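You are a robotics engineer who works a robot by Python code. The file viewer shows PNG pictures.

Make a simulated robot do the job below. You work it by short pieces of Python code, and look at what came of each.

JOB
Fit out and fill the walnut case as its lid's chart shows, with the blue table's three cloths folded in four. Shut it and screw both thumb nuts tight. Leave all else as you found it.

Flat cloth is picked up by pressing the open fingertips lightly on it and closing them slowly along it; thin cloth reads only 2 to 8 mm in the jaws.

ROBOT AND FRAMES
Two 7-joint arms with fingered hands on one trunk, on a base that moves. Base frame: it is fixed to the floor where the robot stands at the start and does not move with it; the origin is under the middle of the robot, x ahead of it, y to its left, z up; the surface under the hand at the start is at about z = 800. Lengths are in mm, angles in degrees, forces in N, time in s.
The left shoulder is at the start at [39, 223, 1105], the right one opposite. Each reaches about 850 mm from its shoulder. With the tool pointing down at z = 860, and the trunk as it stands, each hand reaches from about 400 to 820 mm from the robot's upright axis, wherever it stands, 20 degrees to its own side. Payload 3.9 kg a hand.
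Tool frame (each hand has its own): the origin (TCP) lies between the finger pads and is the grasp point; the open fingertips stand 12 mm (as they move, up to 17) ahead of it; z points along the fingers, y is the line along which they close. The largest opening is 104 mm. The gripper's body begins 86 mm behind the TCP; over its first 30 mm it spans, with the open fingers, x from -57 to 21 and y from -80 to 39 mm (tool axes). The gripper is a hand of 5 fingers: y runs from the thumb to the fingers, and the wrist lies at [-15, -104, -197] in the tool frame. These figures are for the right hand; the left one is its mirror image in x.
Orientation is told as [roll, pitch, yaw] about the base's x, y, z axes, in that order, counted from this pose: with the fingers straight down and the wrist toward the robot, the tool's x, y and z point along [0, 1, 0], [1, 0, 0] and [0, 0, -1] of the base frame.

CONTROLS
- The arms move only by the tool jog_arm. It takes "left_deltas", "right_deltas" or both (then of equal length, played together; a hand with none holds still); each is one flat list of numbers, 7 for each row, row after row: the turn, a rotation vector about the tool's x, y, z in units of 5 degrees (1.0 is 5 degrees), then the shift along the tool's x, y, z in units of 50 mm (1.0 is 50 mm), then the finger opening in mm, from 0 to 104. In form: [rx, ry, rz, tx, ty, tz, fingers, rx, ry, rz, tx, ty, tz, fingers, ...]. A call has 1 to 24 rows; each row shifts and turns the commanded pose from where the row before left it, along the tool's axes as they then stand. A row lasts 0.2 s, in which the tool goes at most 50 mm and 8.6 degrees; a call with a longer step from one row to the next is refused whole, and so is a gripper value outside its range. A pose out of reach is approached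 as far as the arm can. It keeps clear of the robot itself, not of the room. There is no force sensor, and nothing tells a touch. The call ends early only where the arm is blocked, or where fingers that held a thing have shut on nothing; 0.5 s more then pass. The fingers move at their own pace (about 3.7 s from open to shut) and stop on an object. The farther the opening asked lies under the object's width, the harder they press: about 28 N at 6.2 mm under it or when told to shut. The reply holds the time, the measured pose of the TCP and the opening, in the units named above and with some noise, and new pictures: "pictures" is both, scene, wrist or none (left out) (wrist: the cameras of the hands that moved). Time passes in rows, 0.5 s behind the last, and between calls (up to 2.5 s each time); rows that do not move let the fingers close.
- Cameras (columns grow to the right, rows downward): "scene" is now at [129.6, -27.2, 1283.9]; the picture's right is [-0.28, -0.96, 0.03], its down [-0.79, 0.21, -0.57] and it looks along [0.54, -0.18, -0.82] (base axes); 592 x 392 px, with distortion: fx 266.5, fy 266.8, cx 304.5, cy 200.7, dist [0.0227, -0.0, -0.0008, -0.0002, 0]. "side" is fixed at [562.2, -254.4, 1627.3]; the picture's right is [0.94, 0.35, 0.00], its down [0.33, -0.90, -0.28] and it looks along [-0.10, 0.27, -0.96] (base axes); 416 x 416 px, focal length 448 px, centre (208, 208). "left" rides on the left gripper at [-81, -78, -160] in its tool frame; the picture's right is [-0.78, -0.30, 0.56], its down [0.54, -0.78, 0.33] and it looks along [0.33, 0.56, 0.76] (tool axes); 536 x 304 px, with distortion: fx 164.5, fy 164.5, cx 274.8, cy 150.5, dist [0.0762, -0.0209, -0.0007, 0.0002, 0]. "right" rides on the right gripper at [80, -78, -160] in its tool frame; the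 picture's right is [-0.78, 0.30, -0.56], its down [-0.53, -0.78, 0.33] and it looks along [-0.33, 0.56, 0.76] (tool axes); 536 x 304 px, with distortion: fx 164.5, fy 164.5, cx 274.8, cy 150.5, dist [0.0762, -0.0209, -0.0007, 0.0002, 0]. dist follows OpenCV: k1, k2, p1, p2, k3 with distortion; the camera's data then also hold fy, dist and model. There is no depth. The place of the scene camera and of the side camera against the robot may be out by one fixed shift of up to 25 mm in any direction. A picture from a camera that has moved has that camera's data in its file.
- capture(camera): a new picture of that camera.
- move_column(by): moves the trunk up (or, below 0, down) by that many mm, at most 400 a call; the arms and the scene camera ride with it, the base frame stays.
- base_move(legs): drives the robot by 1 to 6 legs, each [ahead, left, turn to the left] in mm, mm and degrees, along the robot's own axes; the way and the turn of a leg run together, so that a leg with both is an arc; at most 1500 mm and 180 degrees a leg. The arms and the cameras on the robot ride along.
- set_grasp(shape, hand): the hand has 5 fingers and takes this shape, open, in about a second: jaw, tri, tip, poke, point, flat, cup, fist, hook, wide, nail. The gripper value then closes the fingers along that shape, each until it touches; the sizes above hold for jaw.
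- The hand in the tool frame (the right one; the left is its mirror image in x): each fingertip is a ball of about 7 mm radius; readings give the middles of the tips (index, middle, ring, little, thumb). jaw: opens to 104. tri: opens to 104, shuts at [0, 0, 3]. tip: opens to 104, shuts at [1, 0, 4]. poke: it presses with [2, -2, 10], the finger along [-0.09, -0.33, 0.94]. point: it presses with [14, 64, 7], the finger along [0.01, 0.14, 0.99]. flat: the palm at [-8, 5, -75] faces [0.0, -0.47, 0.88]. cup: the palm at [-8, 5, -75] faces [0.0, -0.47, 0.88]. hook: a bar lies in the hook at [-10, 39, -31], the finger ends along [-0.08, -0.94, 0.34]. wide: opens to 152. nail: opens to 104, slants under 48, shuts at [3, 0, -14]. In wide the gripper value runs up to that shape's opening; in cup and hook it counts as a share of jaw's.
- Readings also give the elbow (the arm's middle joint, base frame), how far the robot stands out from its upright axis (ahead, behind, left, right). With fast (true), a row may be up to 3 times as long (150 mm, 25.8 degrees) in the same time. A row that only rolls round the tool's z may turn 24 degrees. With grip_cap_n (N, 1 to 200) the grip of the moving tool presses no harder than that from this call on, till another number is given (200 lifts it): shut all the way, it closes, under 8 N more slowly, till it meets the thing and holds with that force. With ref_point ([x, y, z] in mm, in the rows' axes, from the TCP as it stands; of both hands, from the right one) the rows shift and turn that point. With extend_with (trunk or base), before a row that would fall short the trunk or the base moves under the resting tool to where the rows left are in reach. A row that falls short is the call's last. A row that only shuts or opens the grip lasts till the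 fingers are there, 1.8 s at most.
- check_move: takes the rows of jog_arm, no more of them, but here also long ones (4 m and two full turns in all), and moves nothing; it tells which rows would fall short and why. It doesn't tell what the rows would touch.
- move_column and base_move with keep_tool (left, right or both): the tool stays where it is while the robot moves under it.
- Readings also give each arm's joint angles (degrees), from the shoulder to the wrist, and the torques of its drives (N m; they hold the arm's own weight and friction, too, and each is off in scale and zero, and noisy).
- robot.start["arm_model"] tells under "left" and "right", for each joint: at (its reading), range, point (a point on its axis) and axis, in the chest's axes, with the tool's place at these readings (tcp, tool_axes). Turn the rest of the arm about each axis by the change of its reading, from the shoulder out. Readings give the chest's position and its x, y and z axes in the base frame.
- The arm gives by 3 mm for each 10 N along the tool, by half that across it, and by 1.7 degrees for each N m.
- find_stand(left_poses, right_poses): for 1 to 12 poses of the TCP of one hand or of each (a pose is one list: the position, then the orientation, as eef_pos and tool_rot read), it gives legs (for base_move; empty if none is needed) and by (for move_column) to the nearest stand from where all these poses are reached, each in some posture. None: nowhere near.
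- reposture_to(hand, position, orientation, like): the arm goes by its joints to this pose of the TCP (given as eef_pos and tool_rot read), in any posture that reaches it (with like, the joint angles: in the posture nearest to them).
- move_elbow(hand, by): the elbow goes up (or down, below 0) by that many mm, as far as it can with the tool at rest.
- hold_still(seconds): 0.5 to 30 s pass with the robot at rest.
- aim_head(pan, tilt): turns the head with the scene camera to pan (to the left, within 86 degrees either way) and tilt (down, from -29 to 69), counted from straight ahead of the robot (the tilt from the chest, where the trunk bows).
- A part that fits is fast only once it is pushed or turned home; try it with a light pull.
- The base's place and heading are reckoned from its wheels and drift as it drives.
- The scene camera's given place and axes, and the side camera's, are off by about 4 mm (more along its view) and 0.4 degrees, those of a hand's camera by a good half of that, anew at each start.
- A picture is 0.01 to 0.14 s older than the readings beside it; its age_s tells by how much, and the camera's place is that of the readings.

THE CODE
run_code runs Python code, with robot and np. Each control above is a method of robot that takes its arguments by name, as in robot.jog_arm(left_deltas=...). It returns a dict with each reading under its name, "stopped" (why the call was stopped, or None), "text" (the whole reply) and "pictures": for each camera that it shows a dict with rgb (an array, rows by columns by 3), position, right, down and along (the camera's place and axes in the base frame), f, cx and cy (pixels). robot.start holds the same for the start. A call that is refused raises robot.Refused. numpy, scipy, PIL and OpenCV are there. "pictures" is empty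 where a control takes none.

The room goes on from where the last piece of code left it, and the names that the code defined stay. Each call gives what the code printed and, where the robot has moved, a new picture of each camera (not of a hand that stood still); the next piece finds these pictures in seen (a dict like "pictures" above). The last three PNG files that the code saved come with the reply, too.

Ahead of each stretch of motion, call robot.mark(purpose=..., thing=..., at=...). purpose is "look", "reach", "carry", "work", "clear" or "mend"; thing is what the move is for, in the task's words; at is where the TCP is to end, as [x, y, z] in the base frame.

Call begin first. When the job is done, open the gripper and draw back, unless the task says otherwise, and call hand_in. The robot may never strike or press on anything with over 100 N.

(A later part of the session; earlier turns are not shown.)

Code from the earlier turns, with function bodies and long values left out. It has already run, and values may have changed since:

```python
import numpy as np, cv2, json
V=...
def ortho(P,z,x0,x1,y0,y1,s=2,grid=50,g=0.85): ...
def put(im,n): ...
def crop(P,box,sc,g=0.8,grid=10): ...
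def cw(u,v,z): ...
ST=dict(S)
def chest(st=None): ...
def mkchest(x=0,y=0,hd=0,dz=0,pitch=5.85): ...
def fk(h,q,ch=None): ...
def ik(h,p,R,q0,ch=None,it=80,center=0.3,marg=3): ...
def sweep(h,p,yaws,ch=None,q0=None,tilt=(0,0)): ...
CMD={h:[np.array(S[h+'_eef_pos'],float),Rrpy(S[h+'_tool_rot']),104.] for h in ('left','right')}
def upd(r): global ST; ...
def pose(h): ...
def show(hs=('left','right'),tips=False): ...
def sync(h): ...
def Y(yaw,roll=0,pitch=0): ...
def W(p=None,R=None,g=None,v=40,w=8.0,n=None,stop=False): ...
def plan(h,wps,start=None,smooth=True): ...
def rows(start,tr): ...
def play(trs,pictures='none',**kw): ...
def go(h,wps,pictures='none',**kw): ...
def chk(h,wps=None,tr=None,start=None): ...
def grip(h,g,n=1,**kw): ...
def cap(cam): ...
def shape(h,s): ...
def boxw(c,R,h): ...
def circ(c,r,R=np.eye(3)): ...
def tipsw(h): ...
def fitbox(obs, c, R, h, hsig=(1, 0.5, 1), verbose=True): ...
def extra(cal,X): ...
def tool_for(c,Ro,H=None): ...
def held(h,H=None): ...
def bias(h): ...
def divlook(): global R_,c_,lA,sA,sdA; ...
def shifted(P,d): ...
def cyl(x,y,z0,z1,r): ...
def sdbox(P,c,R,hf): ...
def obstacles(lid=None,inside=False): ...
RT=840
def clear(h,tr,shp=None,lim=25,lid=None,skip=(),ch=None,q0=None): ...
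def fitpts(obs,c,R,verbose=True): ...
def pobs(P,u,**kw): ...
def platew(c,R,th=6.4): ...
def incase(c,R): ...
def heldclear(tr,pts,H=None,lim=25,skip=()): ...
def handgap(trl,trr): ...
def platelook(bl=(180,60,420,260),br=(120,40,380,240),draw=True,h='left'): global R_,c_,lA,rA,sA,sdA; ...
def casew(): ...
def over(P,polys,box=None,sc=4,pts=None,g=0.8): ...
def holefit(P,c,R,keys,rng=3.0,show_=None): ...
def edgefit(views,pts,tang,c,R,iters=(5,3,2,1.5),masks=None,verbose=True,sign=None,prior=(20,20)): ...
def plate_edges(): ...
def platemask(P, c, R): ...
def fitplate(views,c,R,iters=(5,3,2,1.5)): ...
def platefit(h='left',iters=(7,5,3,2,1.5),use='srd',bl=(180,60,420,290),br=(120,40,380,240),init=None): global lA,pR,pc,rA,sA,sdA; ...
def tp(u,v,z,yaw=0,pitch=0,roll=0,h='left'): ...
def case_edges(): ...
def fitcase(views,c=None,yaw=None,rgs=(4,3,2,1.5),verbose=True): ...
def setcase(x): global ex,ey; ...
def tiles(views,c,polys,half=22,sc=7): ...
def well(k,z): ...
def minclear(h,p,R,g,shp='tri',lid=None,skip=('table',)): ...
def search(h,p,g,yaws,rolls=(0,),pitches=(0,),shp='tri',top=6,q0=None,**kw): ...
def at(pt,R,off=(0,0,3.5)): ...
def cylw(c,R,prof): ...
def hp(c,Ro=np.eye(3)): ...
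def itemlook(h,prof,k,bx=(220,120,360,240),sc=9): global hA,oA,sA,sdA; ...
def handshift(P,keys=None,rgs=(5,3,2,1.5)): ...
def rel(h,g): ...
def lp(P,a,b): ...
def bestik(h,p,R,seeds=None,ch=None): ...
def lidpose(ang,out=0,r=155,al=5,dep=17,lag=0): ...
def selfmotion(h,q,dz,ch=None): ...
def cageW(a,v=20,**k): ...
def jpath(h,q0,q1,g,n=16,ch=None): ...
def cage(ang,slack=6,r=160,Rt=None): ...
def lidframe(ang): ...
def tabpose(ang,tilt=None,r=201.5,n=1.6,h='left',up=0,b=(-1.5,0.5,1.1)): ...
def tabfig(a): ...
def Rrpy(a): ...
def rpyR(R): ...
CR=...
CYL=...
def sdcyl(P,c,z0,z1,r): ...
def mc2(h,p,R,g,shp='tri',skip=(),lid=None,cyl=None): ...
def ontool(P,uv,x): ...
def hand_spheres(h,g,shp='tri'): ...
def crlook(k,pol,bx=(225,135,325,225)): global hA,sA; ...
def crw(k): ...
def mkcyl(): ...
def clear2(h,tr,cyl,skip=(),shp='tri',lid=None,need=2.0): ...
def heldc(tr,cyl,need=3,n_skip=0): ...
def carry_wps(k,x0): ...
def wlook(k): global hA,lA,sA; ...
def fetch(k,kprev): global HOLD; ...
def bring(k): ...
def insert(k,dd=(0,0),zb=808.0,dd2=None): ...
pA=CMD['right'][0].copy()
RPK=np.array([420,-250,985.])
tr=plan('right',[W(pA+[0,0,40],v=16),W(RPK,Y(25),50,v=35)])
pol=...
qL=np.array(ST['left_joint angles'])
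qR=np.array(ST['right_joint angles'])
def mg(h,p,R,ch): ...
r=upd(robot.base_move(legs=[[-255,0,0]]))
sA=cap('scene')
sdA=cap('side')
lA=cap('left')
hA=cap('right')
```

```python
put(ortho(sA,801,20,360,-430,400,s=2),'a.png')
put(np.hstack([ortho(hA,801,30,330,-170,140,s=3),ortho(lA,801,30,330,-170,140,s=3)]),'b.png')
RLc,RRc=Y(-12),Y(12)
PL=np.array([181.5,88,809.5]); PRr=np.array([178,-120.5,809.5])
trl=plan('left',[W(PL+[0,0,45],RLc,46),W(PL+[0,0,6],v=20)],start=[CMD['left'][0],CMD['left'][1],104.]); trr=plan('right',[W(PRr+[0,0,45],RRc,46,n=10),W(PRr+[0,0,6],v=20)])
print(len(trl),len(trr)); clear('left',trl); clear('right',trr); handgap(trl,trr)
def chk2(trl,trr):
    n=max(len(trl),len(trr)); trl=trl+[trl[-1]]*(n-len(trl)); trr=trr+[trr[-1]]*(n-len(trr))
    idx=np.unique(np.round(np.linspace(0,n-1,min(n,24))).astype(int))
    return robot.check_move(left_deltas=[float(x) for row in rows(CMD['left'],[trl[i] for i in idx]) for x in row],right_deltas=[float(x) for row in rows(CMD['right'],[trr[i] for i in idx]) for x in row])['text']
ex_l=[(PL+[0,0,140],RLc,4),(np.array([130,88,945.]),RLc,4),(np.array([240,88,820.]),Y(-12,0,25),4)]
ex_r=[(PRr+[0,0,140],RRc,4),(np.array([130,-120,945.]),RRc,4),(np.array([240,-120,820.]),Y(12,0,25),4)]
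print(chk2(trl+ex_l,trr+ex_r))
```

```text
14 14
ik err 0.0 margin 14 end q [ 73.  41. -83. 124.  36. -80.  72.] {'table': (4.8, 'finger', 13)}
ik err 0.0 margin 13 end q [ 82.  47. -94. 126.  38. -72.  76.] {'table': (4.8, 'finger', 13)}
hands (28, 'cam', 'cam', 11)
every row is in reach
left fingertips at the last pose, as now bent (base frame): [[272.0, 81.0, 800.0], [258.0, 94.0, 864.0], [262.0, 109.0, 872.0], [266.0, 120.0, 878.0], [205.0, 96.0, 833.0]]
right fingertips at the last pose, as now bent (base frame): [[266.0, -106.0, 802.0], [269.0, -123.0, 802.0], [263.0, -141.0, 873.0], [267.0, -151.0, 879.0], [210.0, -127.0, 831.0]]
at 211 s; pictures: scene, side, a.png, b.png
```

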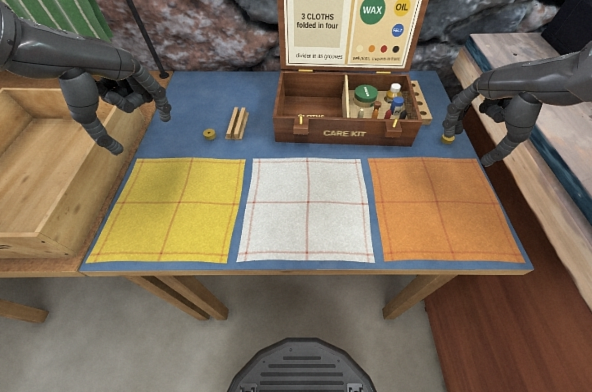

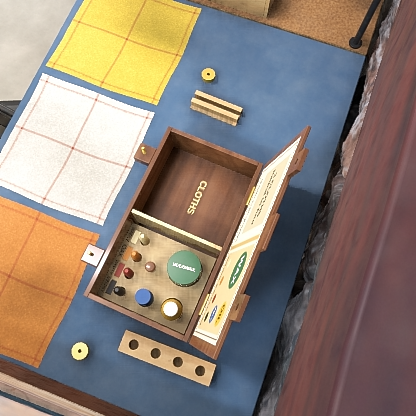

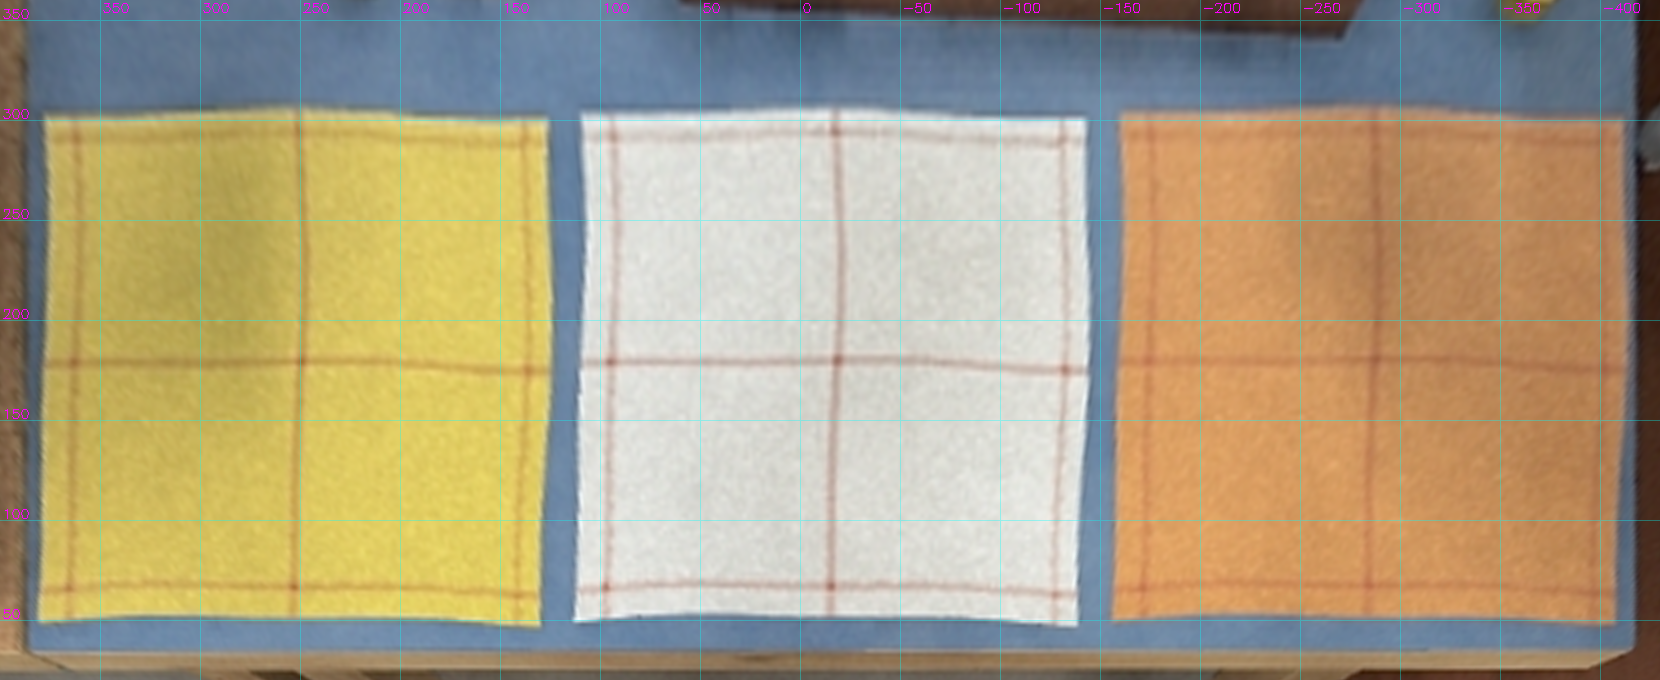

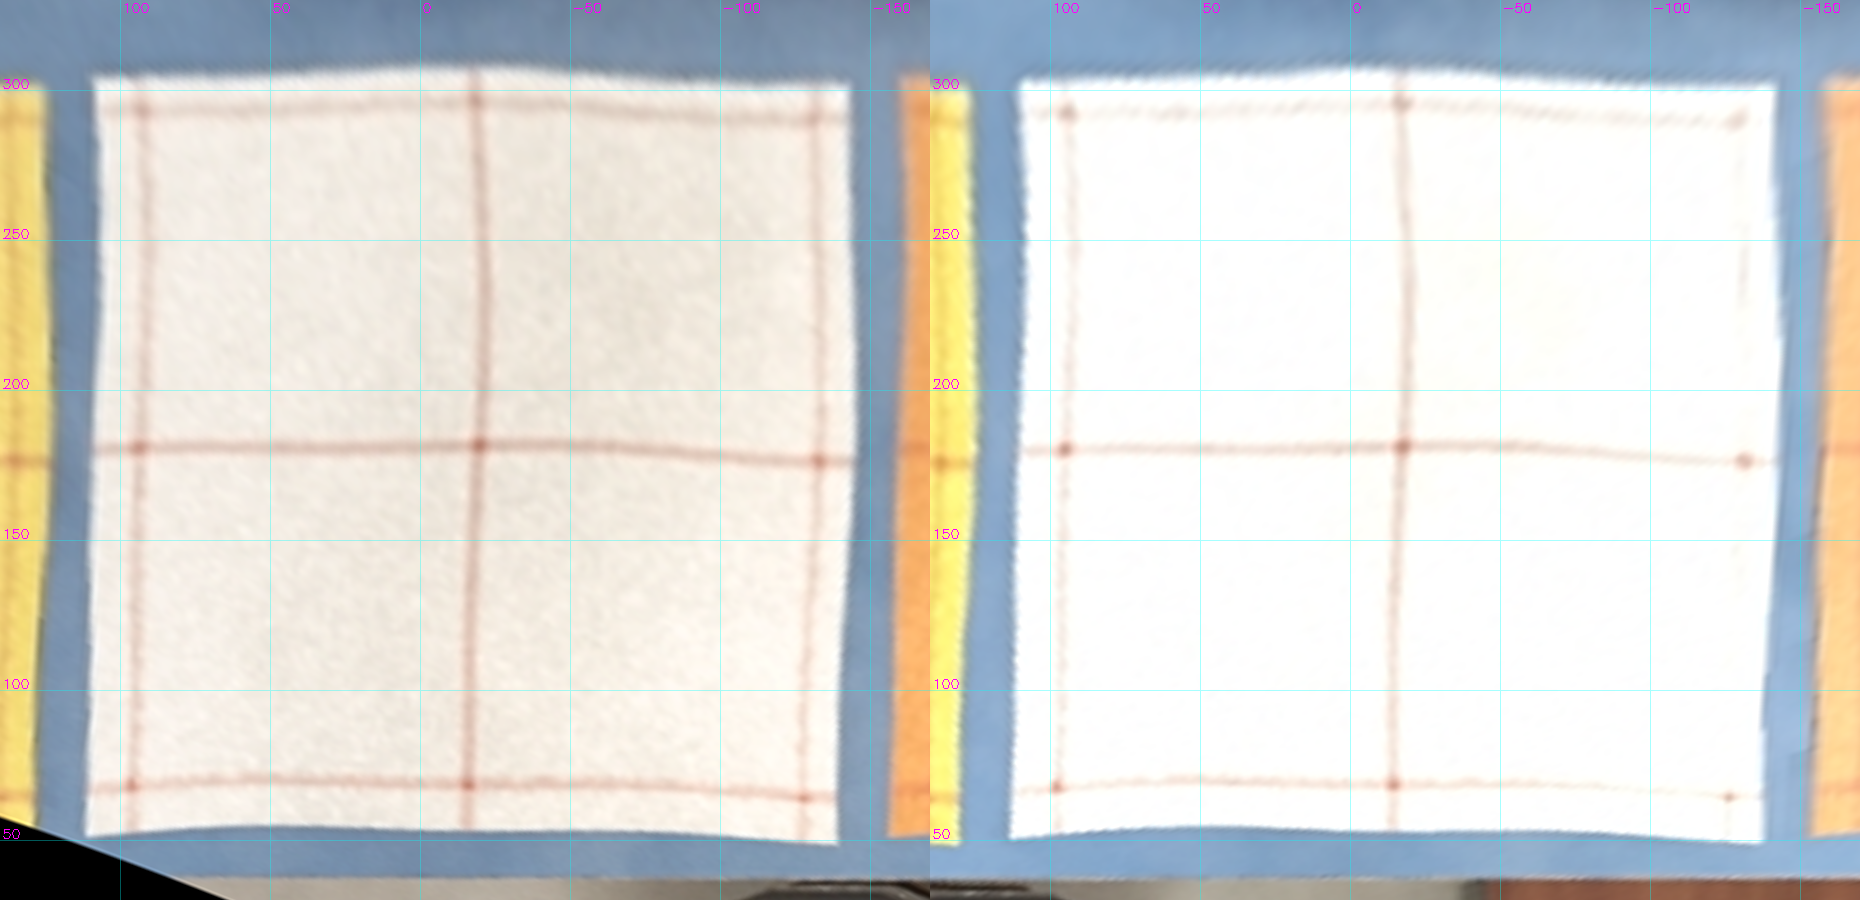

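```python
PL=np.array([178,88,809.5]); PRr=np.array([175.5,-120.5,809.5])
robot.mark(purpose='reach',thing='grey cloth',at=[float(x) for x in PL])
shape('left','tri')
trl=plan('left',[W(PL+[0,0,45],RLc,46),W(PL+[0,0,6],v=20)]); trr=plan('right',[W(PRr+[0,0,45],RRc,46,n=10),W(PRr+[0,0,6],v=20)])
play({'left':trl,'right':trr}); show(tips=True); b0={h:bias(h)[0] for h in ('left','right')}; print(b0)
play({'left':plan('left',[W(PL-b0['left'],v=3)]),'right':plan('right',[W(PRr-b0['right'],v=3)])}); show(tips=True); print({h:bias(h)[0]-b0[h] for h in b0})
def both(bxl=(215,115,365,245),bxr=(185,115,335,245),n='a.png'):
    global lA,hA,sA,sdA
    lA=cap('left'); hA=cap('right'); sA=cap('scene'); sdA=cap('side')
    put(np.hstack([crop(lA,bxl,6,0.8),crop(hA,bxr,6,0.8)]),n)
both()
```

```text
left t 214.8 [178.8, 88.2, 814.7] [-0.2, 0.2, -12.0] gap 46.8 | cmd [178.   88.  815.5] [  0.   0. -12.] 46.0 | q [70.7, 41.0, -81.4, 124.9, 35.3, -81.3, 71.6] elbow [18.0, 422.0, 999.0]
   tips [[-9.0, 29.8, 4.2], [9.0, 29.8, 3.9], [24.3, -6.4, -56.0], [36.5, -7.9, -61.8], [0.0, -30.8, 2.6]] torques [11.92, 2.12, 5.54, 2.2, -0.69, 0.35, 0.05]
right t 214.8 [176.5, -120.3, 815.2] [0.3, 0.2, 12.1] gap 46.8 | cmd [ 175.5 -120.5  815.5] [ 0.  0. 12.] 46.0 | q [82.0, 47.1, -94.0, 126.8, 38.2, -72.7, 76.1] elbow [9.0, -451.0, 1049.0]
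   tips [[9.6, 30.2, 3.9], [-9.3, 31.2, 3.5], [-25.0, -6.3, -56.0], [-35.5, -7.8, -62.2], [0.6, -30.2, 3.2]] torques [10.54, 2.2, 7.71, 2.35, -0.57, 0.28, -0.04]
{'left': array([ 0.8,  0.2, -0.8]), 'right': array([ 1. ,  0.2, -0.3])}
left t 216.1 [179.1, 88.3, 812.3] [-0.2, -0.1, -11.9] gap 46.5 | cmd [177.2  87.8 810.3] [  0.   0. -12.] 46.0 | q [70.3, 41.0, -81.5, 124.7, 34.6, -81.0, 71.6] elbow [18.0, 422.0, 998.0]
   tips [[-9.0, 29.8, 4.2], [9.0, 29.8, 3.9], [24.3, -6.4, -56.0], [37.2, -7.9, -60.7], [0.0, -30.8, 2.6]] torques [10.59, 1.44, 4.13, 2.33, -0.07, 0.21, 0.08]
right t 216.1 [175.9, -120.5, 812.8] [0.2, 0.0, 12.1] gap 46.9 | cmd [ 174.5 -120.7  809.8] [ 0.  0. 12.] 46.0 | q [81.5, 47.1, -94.2, 126.7, 37.5, -72.4, 76.2] elbow [9.0, -451.0, 1047.0]
   tips [[9.6, 30.2, 3.9], [-9.3, 31.2, 3.5], [-25.0, -6.3, -56.0], [-35.5, -7.8, -62.2], [0.6, -30.2, 3.2]] torques [8.88, 0.96, 4.89, 1.7, 0.23, 0.04, -0.08]
{'left': array([1.1, 0.3, 2.8]), 'right': array([0.4, 0. , 3.3])}
at 216 s; pictures: scene, right, left, side, a.png
```

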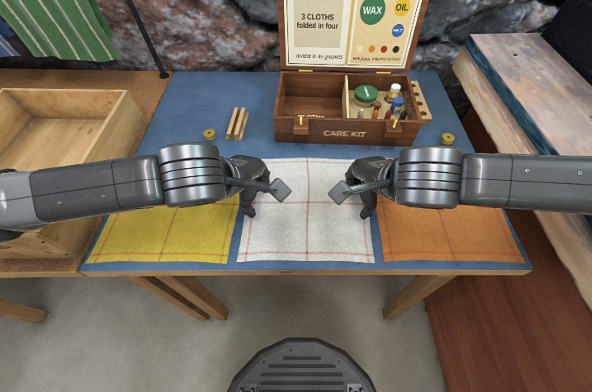

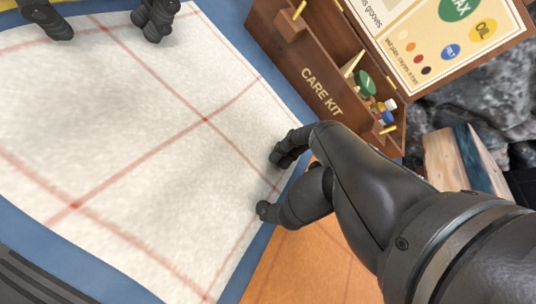

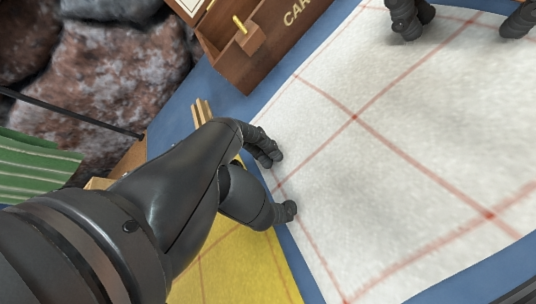

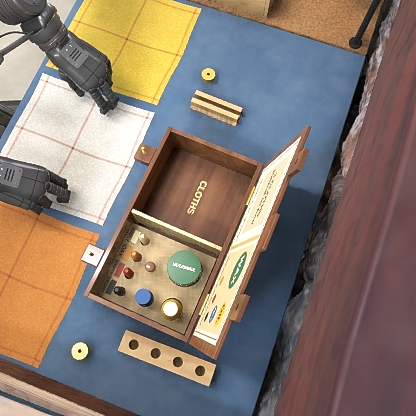

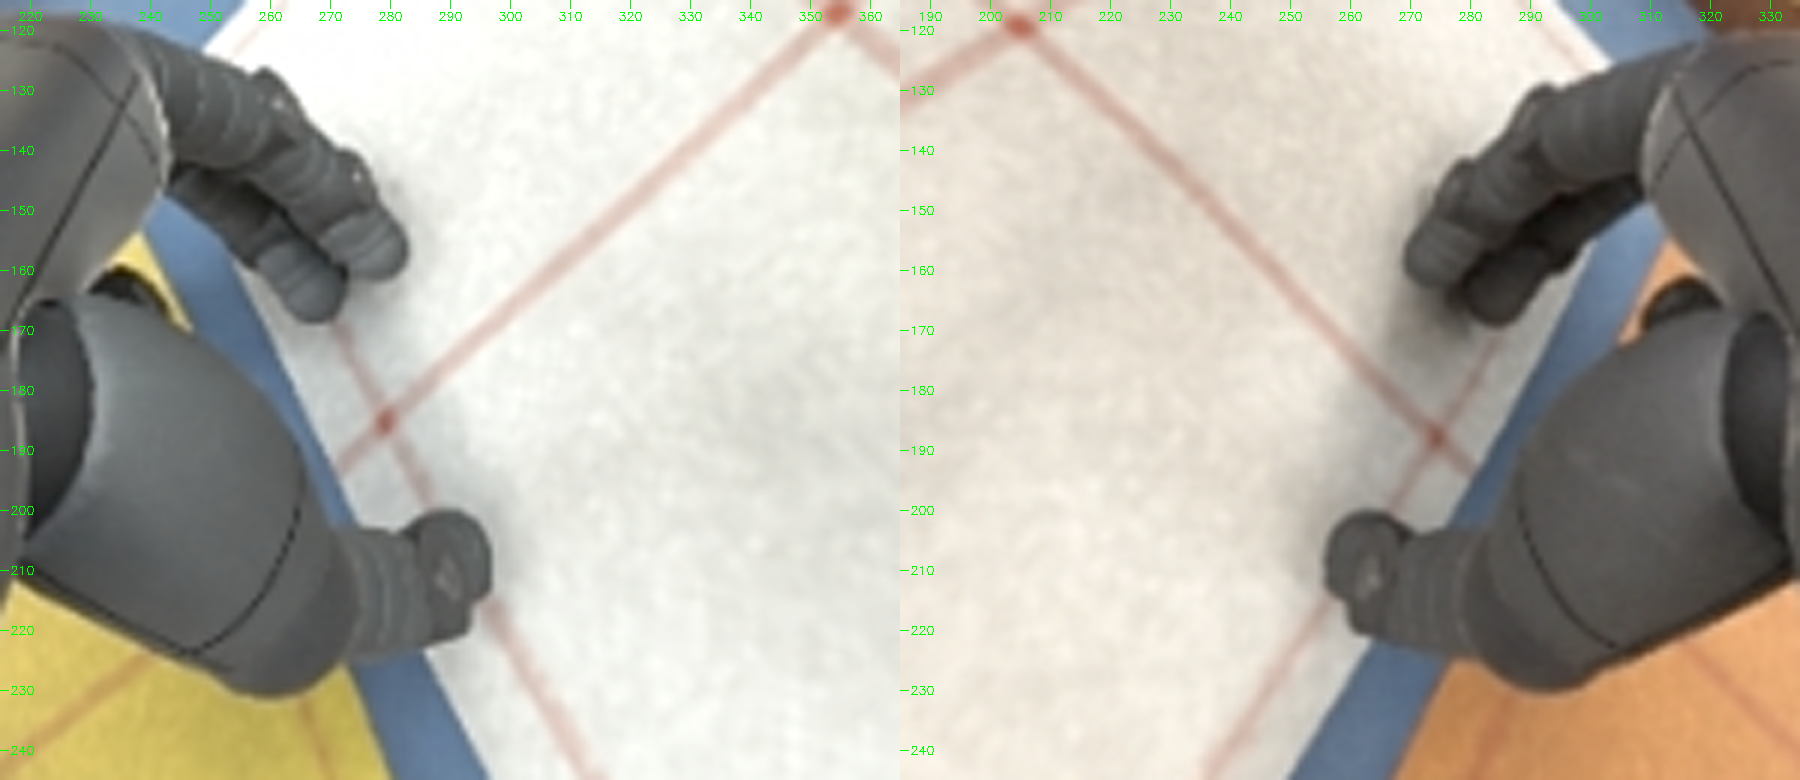

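```python
def hold2(gs,dz=None):
    return {h:[(CMD[h][0]+[0,0,(dz[i] if dz else 0)],CMD[h][1],g) for i,g in enumerate(gs)] for h in ('left','right')}
robot.mark(purpose='work',thing='grey cloth (pinch its middle line)',at=[float(x) for x in PL])
play(hold2([42,38,34,30,26,22,18,14]),grip_cap_n=10); show(tips=True); both(n='a.png')
```

```text
left t 219.3 [178.6, 88.2, 811.6] [-0.3, 0.0, -11.9] gap 12.9 | cmd [177.2  87.8 810.3] [  0.   0. -12.] 14 | q [70.2, 41.0, -81.6, 124.8, 34.6, -80.9, 71.7] elbow [17.0, 422.0, 997.0]
   tips [[-9.2, 12.9, 4.2], [8.7, 12.8, 2.6], [25.4, -6.8, -56.9], [35.4, -8.2, -63.1], [-1.0, -12.3, 2.7]] torques [10.62, 1.92, 4.18, 2.54, 0.13, 0.2, -0.01]
right t 219.3 [176.6, -119.8, 812.1] [0.2, -0.2, 12.2] gap 13.2 | cmd [ 174.5 -120.7  809.8] [ 0.  0. 12.] 14 | q [81.4, 47.1, -94.2, 126.7, 37.2, -72.3, 76.2] elbow [9.0, -451.0, 1046.0]
   tips [[8.5, 8.7, 2.5], [-8.9, 12.2, 2.6], [-25.0, -3.6, -65.0], [-37.5, -5.7, -69.3], [1.0, -4.7, -0.4]] torques [8.77, 2.28, 4.89, 2.06, 0.3, -0.06, -0.09]
at 220 s; pictures: scene, right, left, side, a.png
```

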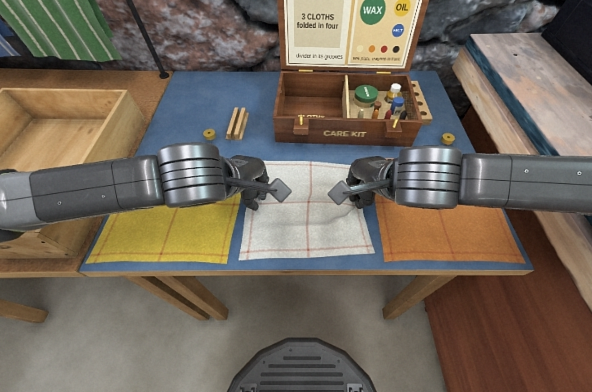

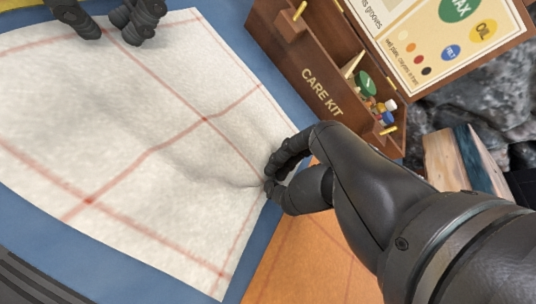

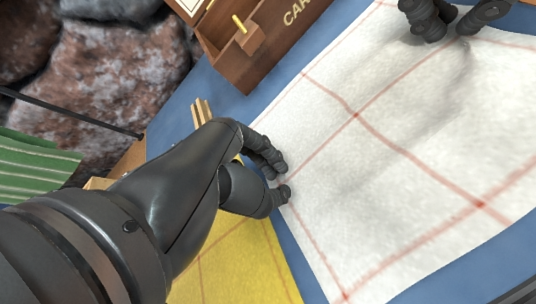

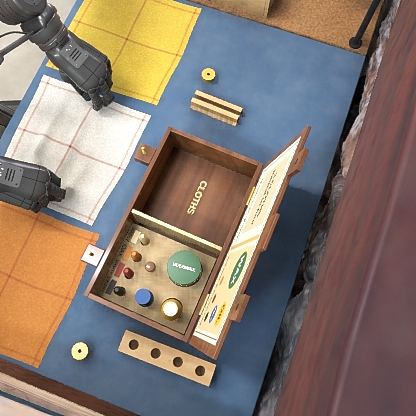

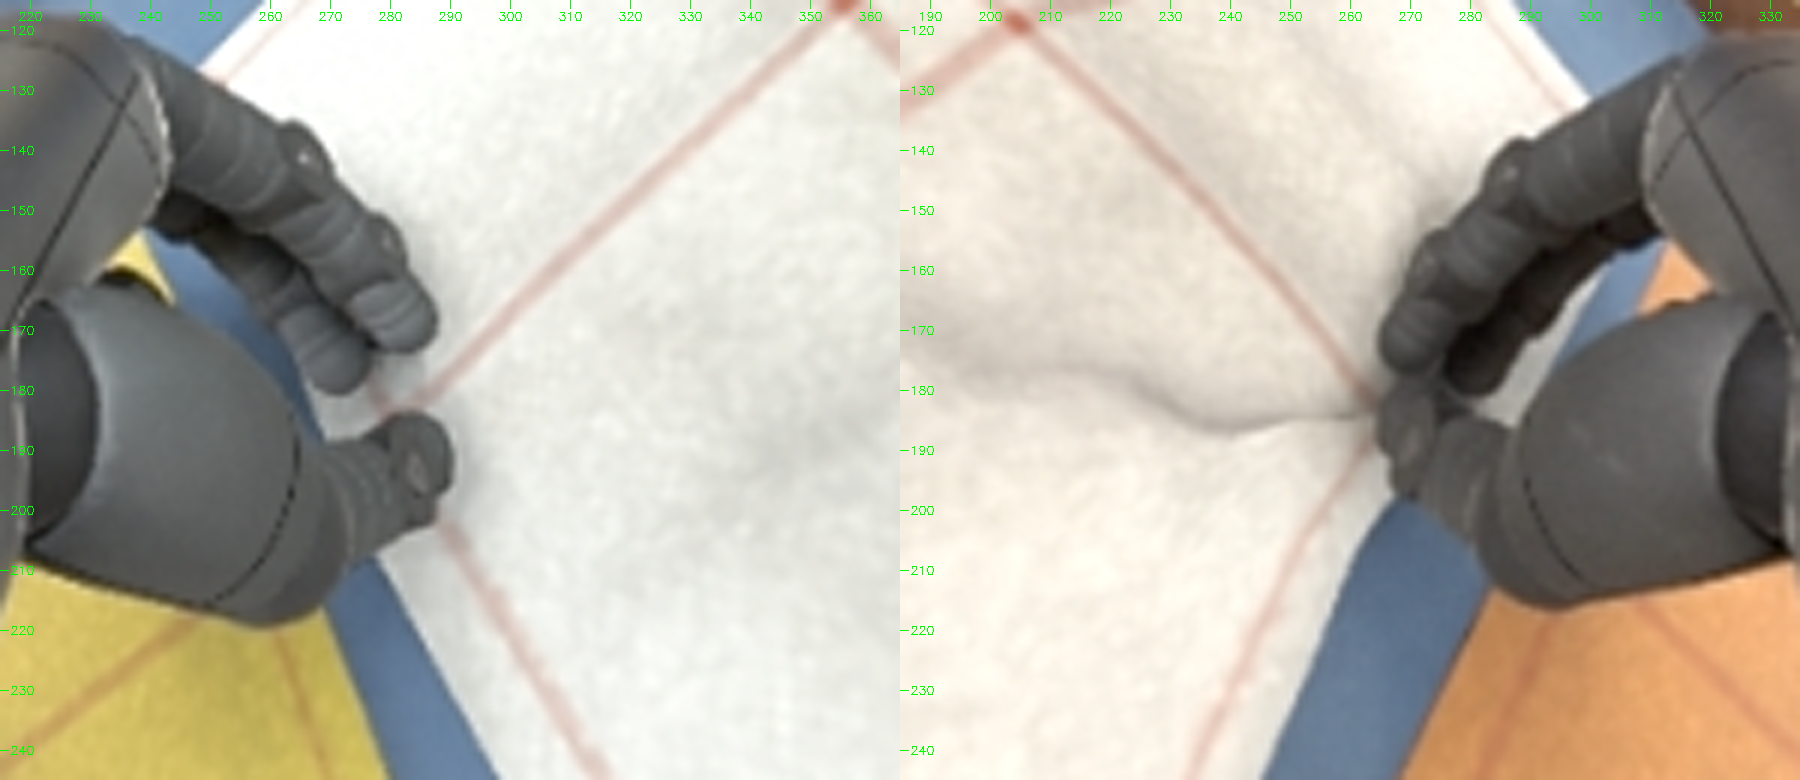

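```python
V['l14']=lA;V['r14']=hA
put(np.hstack([crop(hA,(40,0,200,80),6,0.9),crop(lA,(370,0,530,80),6,0.9)]),'c.png')
play(hold2([0]),grip_cap_n=10); show(tips=True); both(n='a.png')
put(np.vstack([np.hstack([crop(hA,(40,0,200,80),6,0.9),crop(lA,(370,0,530,80),6,0.9)]),crop(sA,(225,150,385,270),12,0.9)[:900]]),'b.png')
```

```text
left t 221.4 [179.9, 87.9, 812.2] [-0.1, -0.1, -12.0] gap 0.0 | cmd [177.2  87.8 810.3] [  0.   0. -12.] 0 | q [70.4, 40.9, -81.5, 124.7, 34.6, -81.0, 71.6] elbow [18.0, 421.0, 997.0]
   tips [[-7.4, 5.9, 3.3], [8.3, 3.9, 4.7], [24.5, -6.4, -59.8], [36.2, -7.0, -66.3], [-0.7, -1.0, 2.6]] torques [9.22, 2.11, 3.55, 2.75, 0.44, 0.0, 0.03]
right t 221.4 [176.5, -120.0, 811.4] [0.3, -0.1, 12.2] gap 7.0 | cmd [ 174.5 -120.7  809.8] [ 0.  0. 12.] 0 | q [81.4, 47.1, -94.2, 126.7, 37.2, -72.3, 76.2] elbow [9.0, -451.0, 1046.0]
   tips [[7.9, 6.1, 2.3], [-9.0, 9.1, 3.8], [-25.3, -5.5, -64.6], [-36.6, -5.0, -69.7], [0.5, -1.6, 0.0]] torques [9.25, 2.07, 5.51, 2.03, 0.15, -0.3, -0.08]
at 221 s; pictures: scene, right, left, side, c.png, a.png, b.png
```

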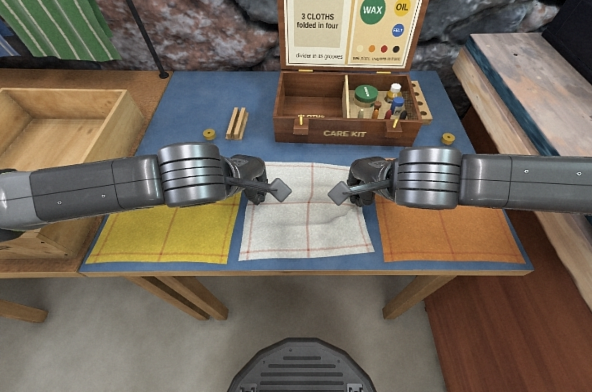

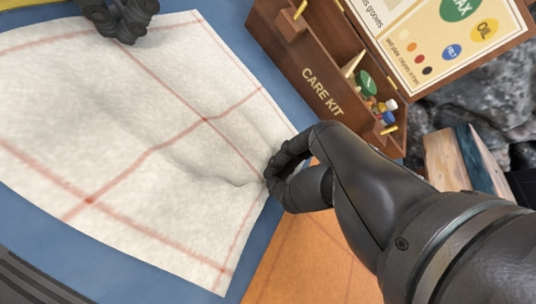

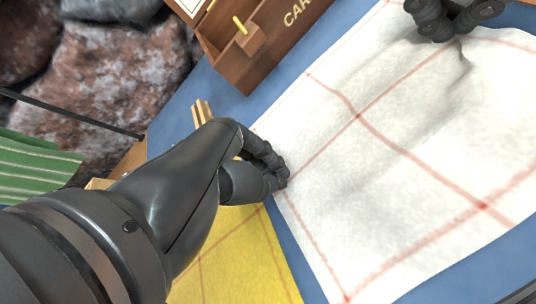

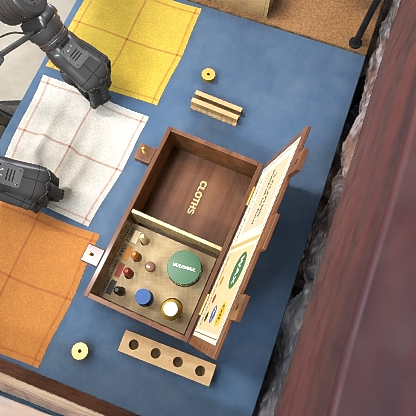

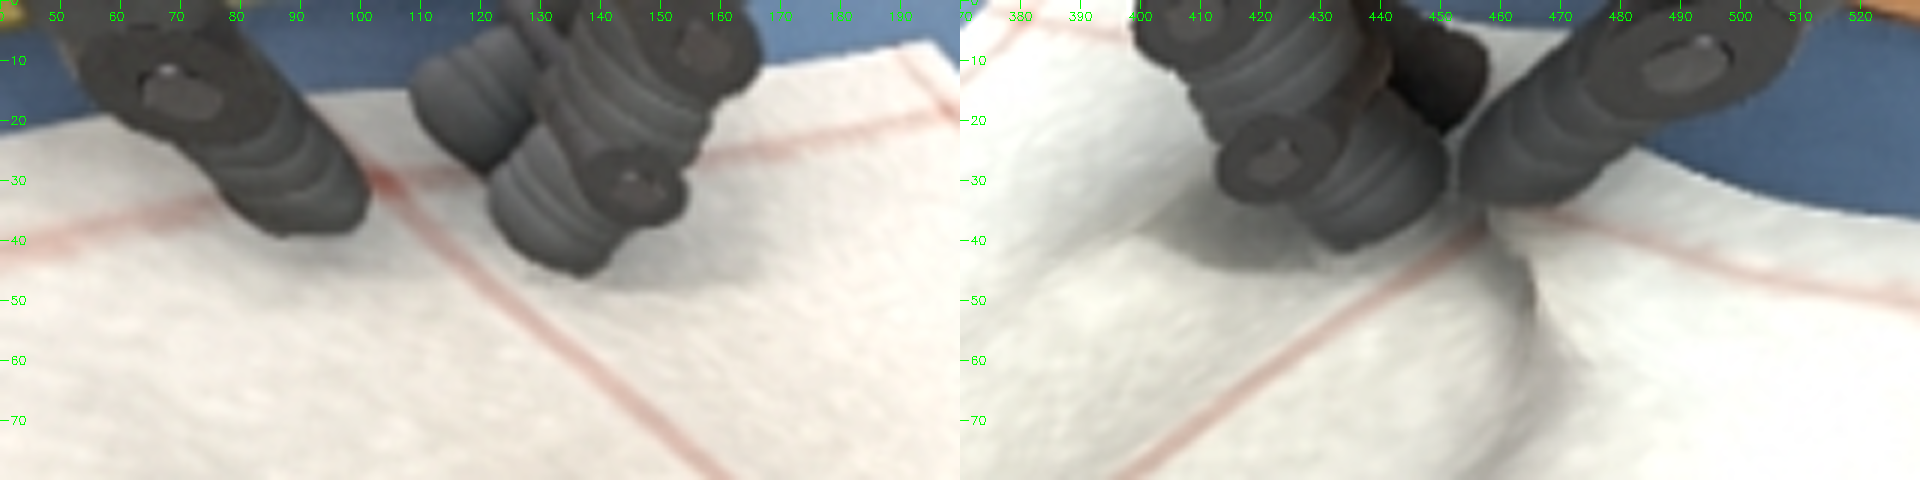

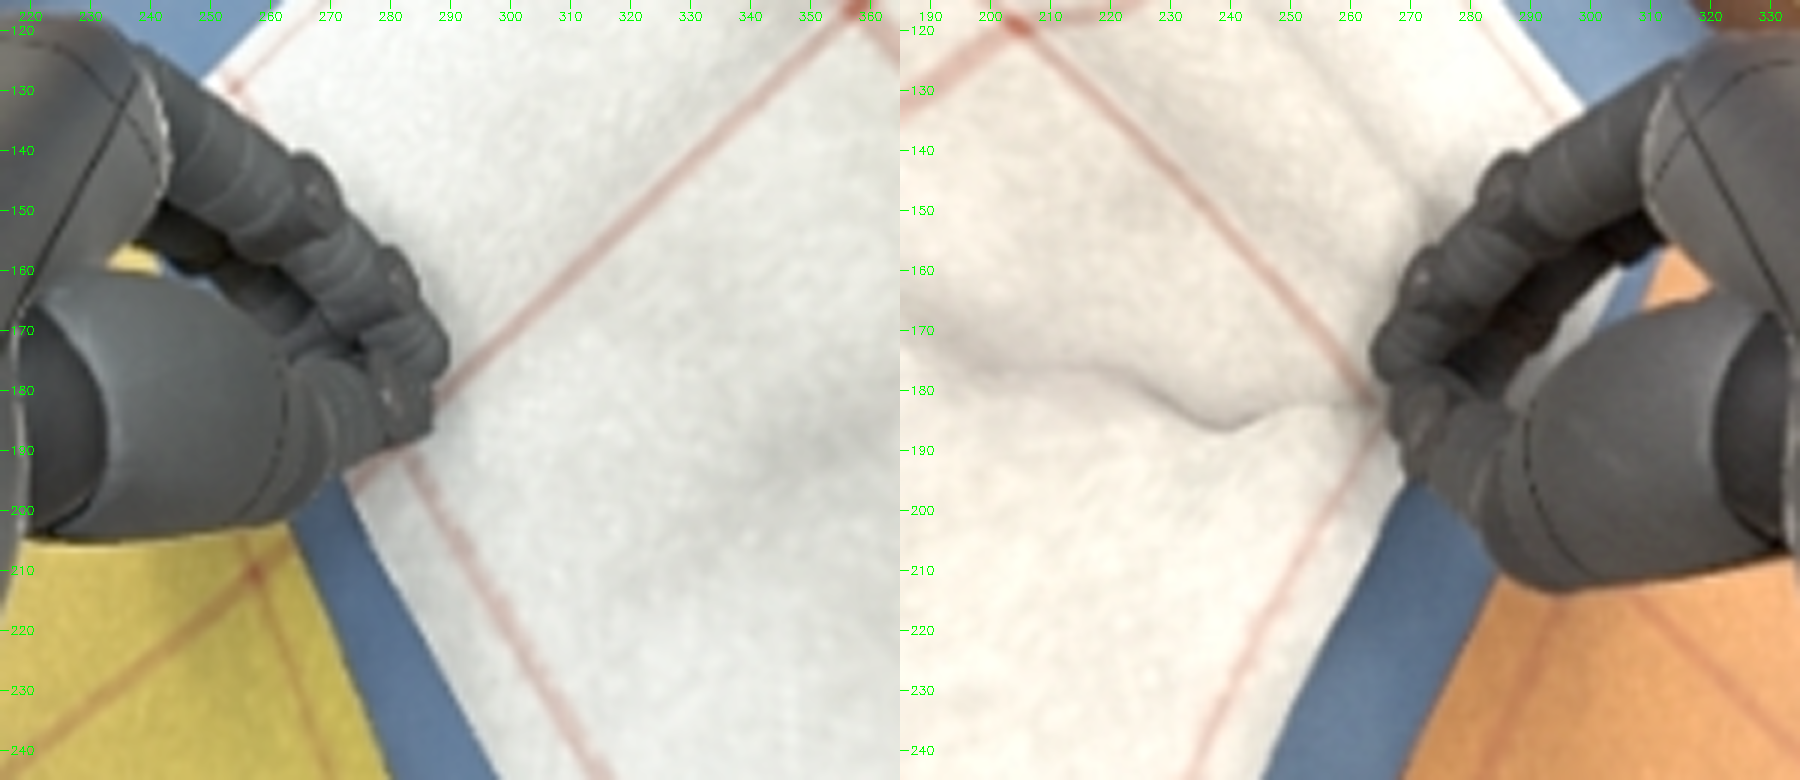

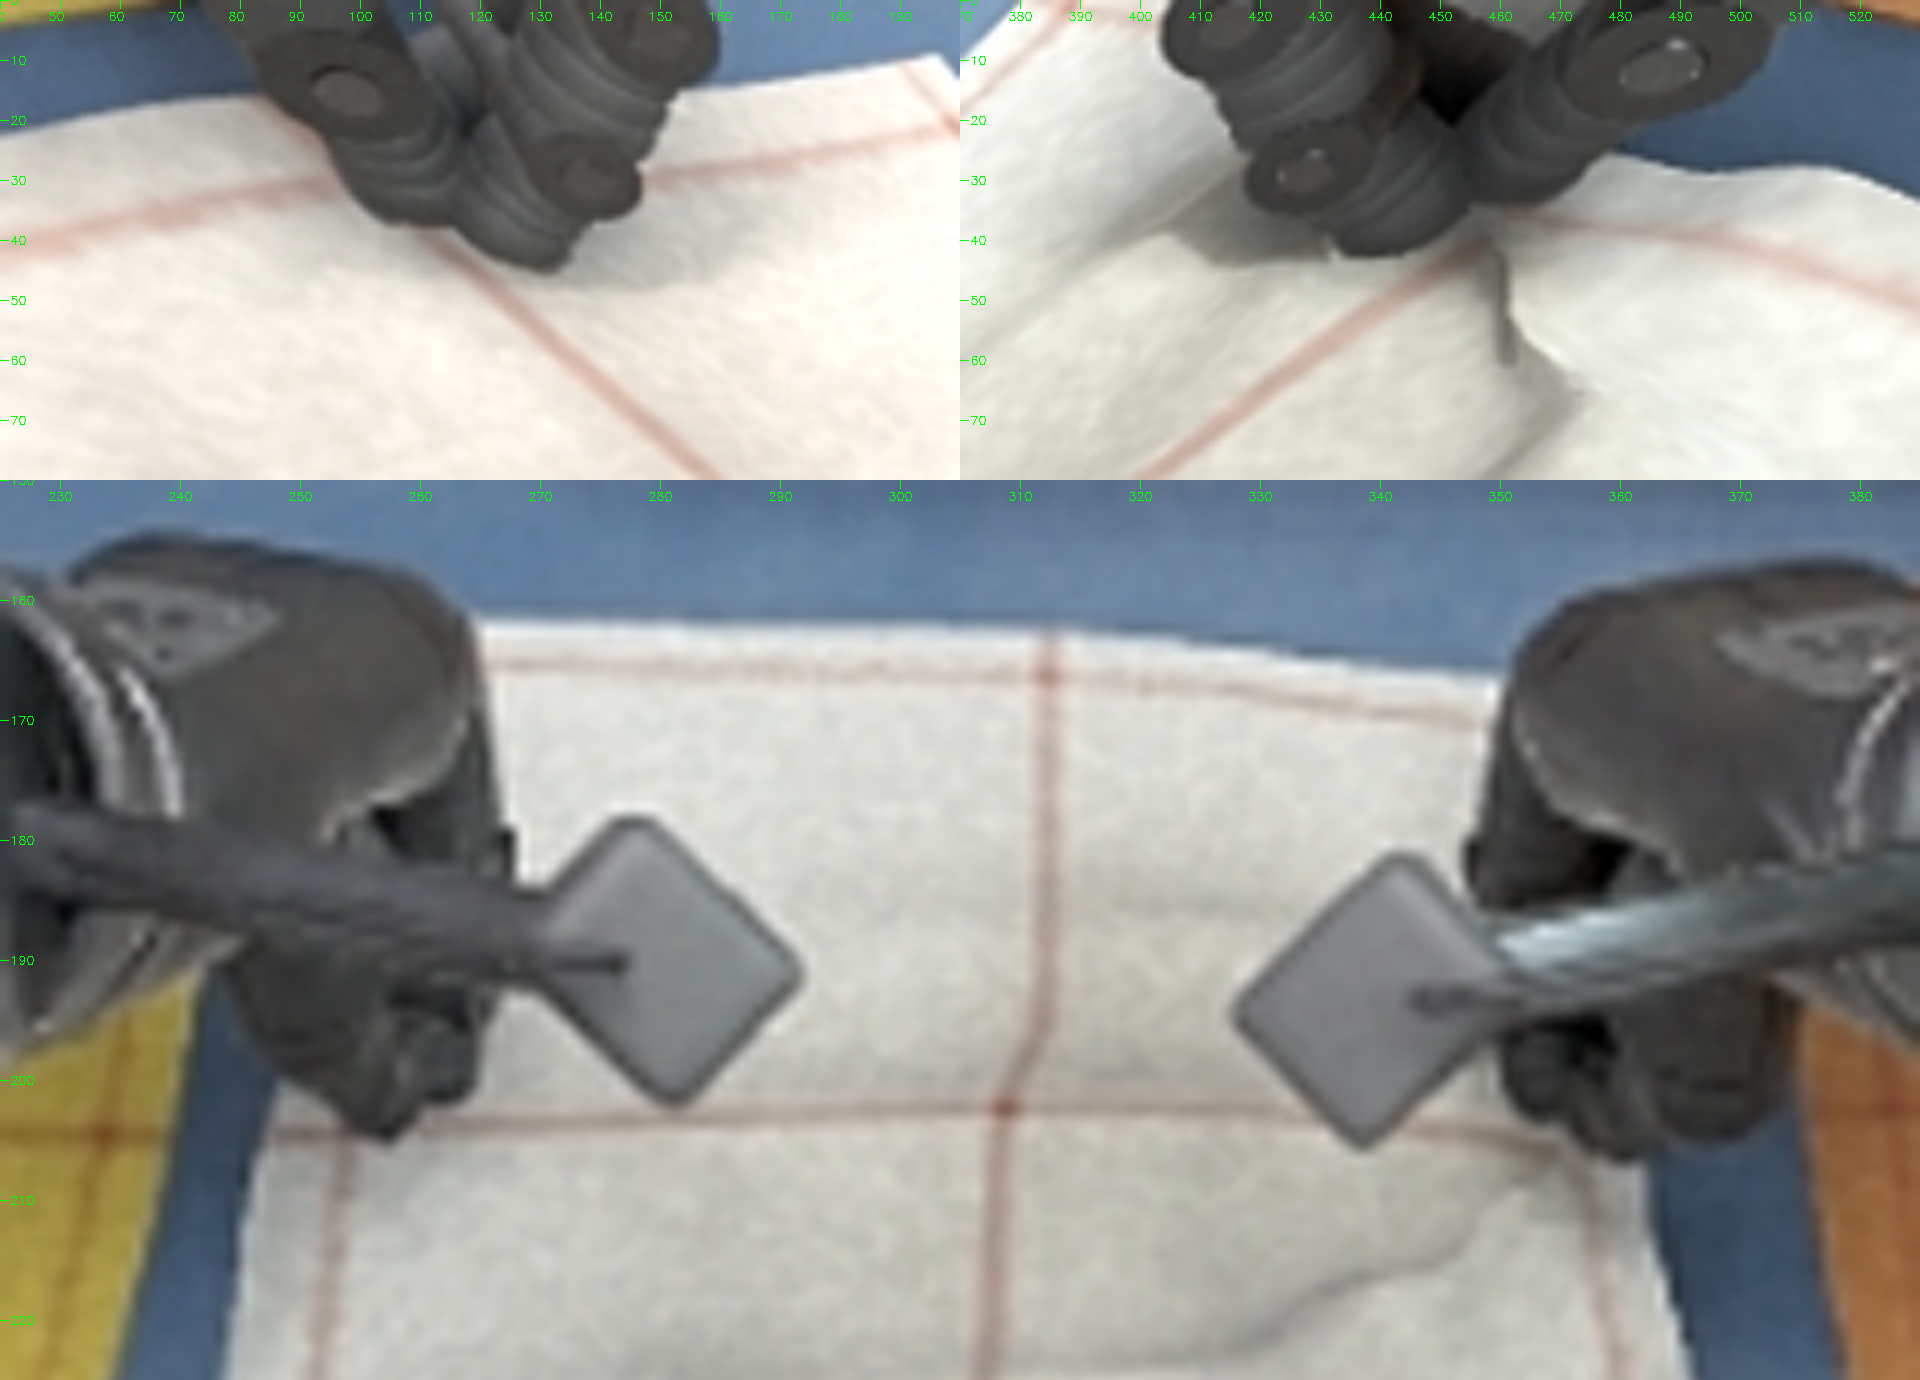

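```python
put(np.hstack([ortho(lA,802,30,330,-170,140,s=3),ortho(sdA,802,30,330,-170,140,s=3)]),'a.png')
print(tipsw('left'),tipsw('right'))
```

```text
[[184.1  79.4 808.9]
 [185.4  95.2 807.5]
 [178.7 113.3 871.9]
 [180.5 124.9 878.4]
 [178.8  87.4 809.6]] [[ 180.8 -111.   809.2]
 [ 187.3 -126.9  807.6]
 [ 176.4 -146.2  875.9]
 [ 179.3 -157.2  880.9]
 [ 174.8 -119.8  811.4]]
at 221 s; pictures: a.png
```

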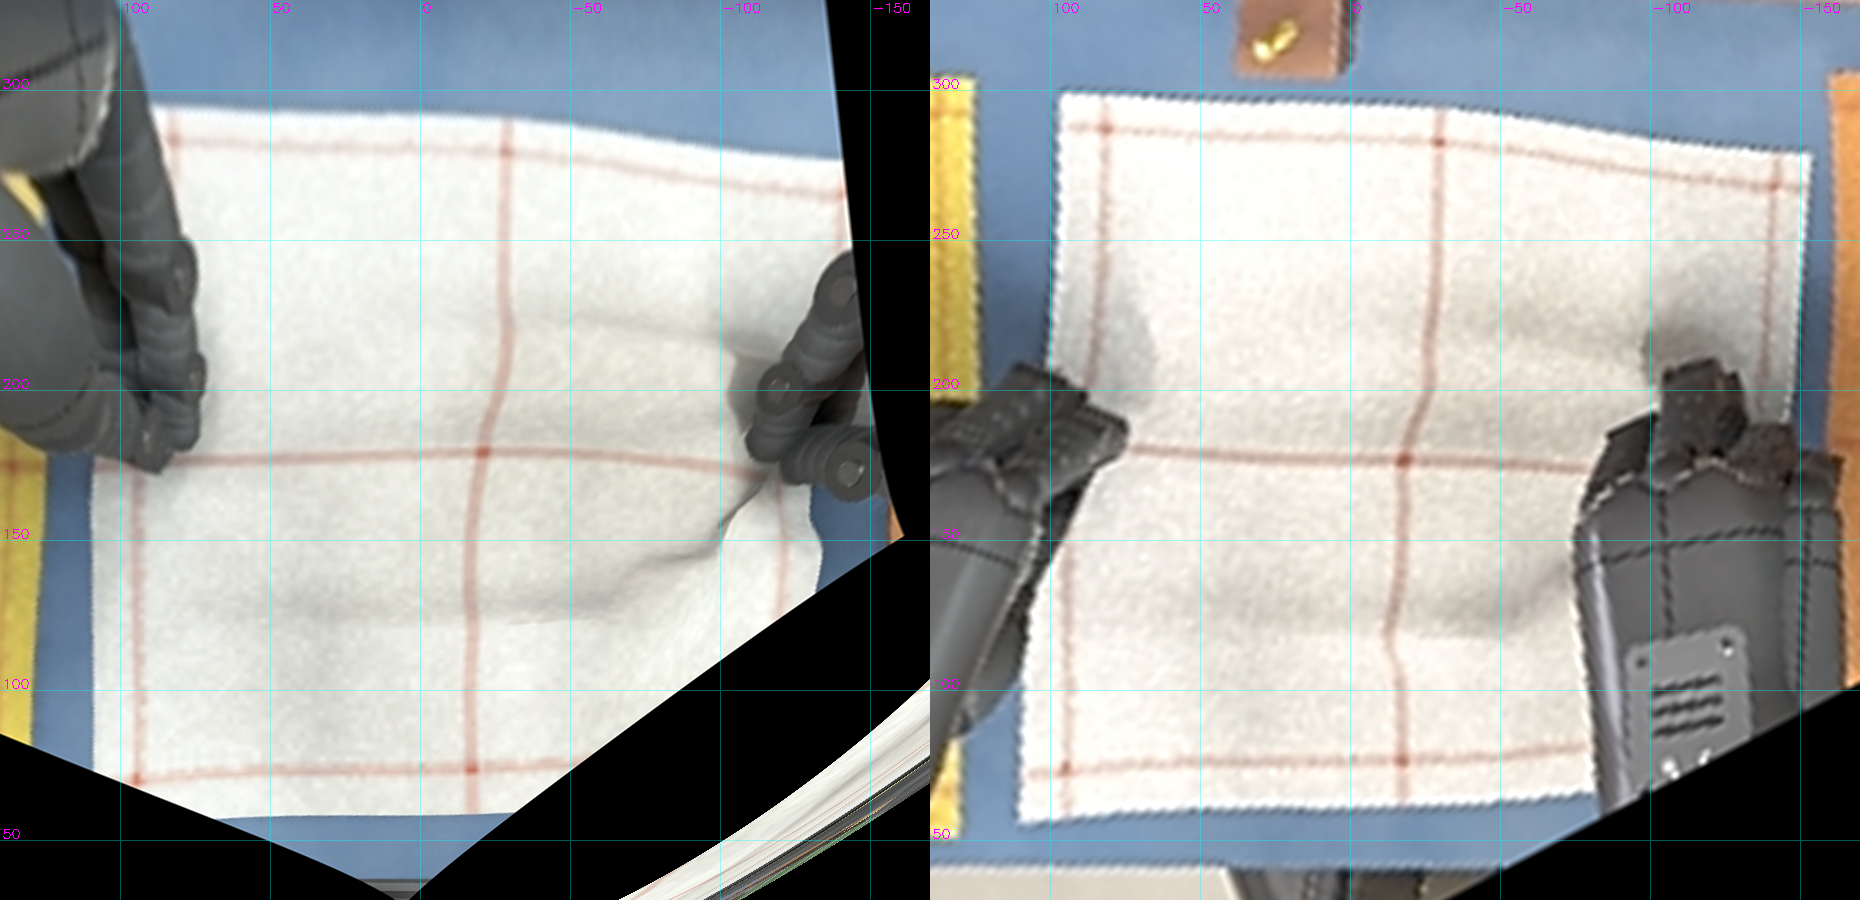

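```python
robot.mark(purpose='mend',thing='grey cloth (left pinch missed)',at=[177.,89.,810.])
pL=CMD['left'][0].copy(); RLc=Y(-12,0,-2.2)
go('left',[W(pL+[0,0,8],v=8,n=1),W(pL+[-1.5,1.5,9],RLc,46,n=7,stop=True),W(pL+[-1.5,1.5,-0.3],v=4)]); show('left',True); print(bias('left')[0]-b0['left'],tipsw('left'))
play({'left':hold2([42,38,34,30,26,22,18,14])['left']}); show('left',True); both()
```

```text
left t 224.8 [176.6, 89.3, 812.6] [0.1, -1.6, -12.1] gap 45.0 | cmd [175.7  89.3 810. ] [ -0.   -2.2 -12. ] 46.0 | q [69.5, 41.5, -81.7, 126.1, 32.2, -81.2, 72.2] elbow [14.0, 424.0, 995.0]
   tips [[-9.4, 30.2, 4.3], [7.5, 30.2, 4.2], [25.1, -6.9, -56.4], [36.0, -7.9, -61.9], [0.1, -31.0, 2.9]] torques [10.05, 1.9, 3.65, 1.4, -0.17, -0.01, -0.05]
[ 0.1 -0.2  3.4] [[204.3  73.8 809.1]
 [207.8  90.3 809.3]
 [173.6 115.5 868.8]
 [174.7 126.4 874.3]
 [146.4  95.9 808.8]]
left t 228.7 [178.4, 89.0, 811.6] [-0.3, -2.4, -12.0] gap 10.9 | cmd [175.7  89.3 810. ] [ -0.   -2.2 -12. ] 14 | q [69.1, 41.8, -81.7, 126.3, 31.0, -80.4, 72.6] elbow [13.0, 425.0, 994.0]
   tips [[-7.7, 8.3, 2.5], [7.7, 8.6, 2.8], [24.9, -6.4, -62.1], [36.3, -7.0, -67.8], [-0.9, -11.4, 1.8]] torques [9.58, 1.96, 3.89, 2.23, 0.14, 0.08, -0.05]
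at 229 s; pictures: scene, left, side, a.png
```

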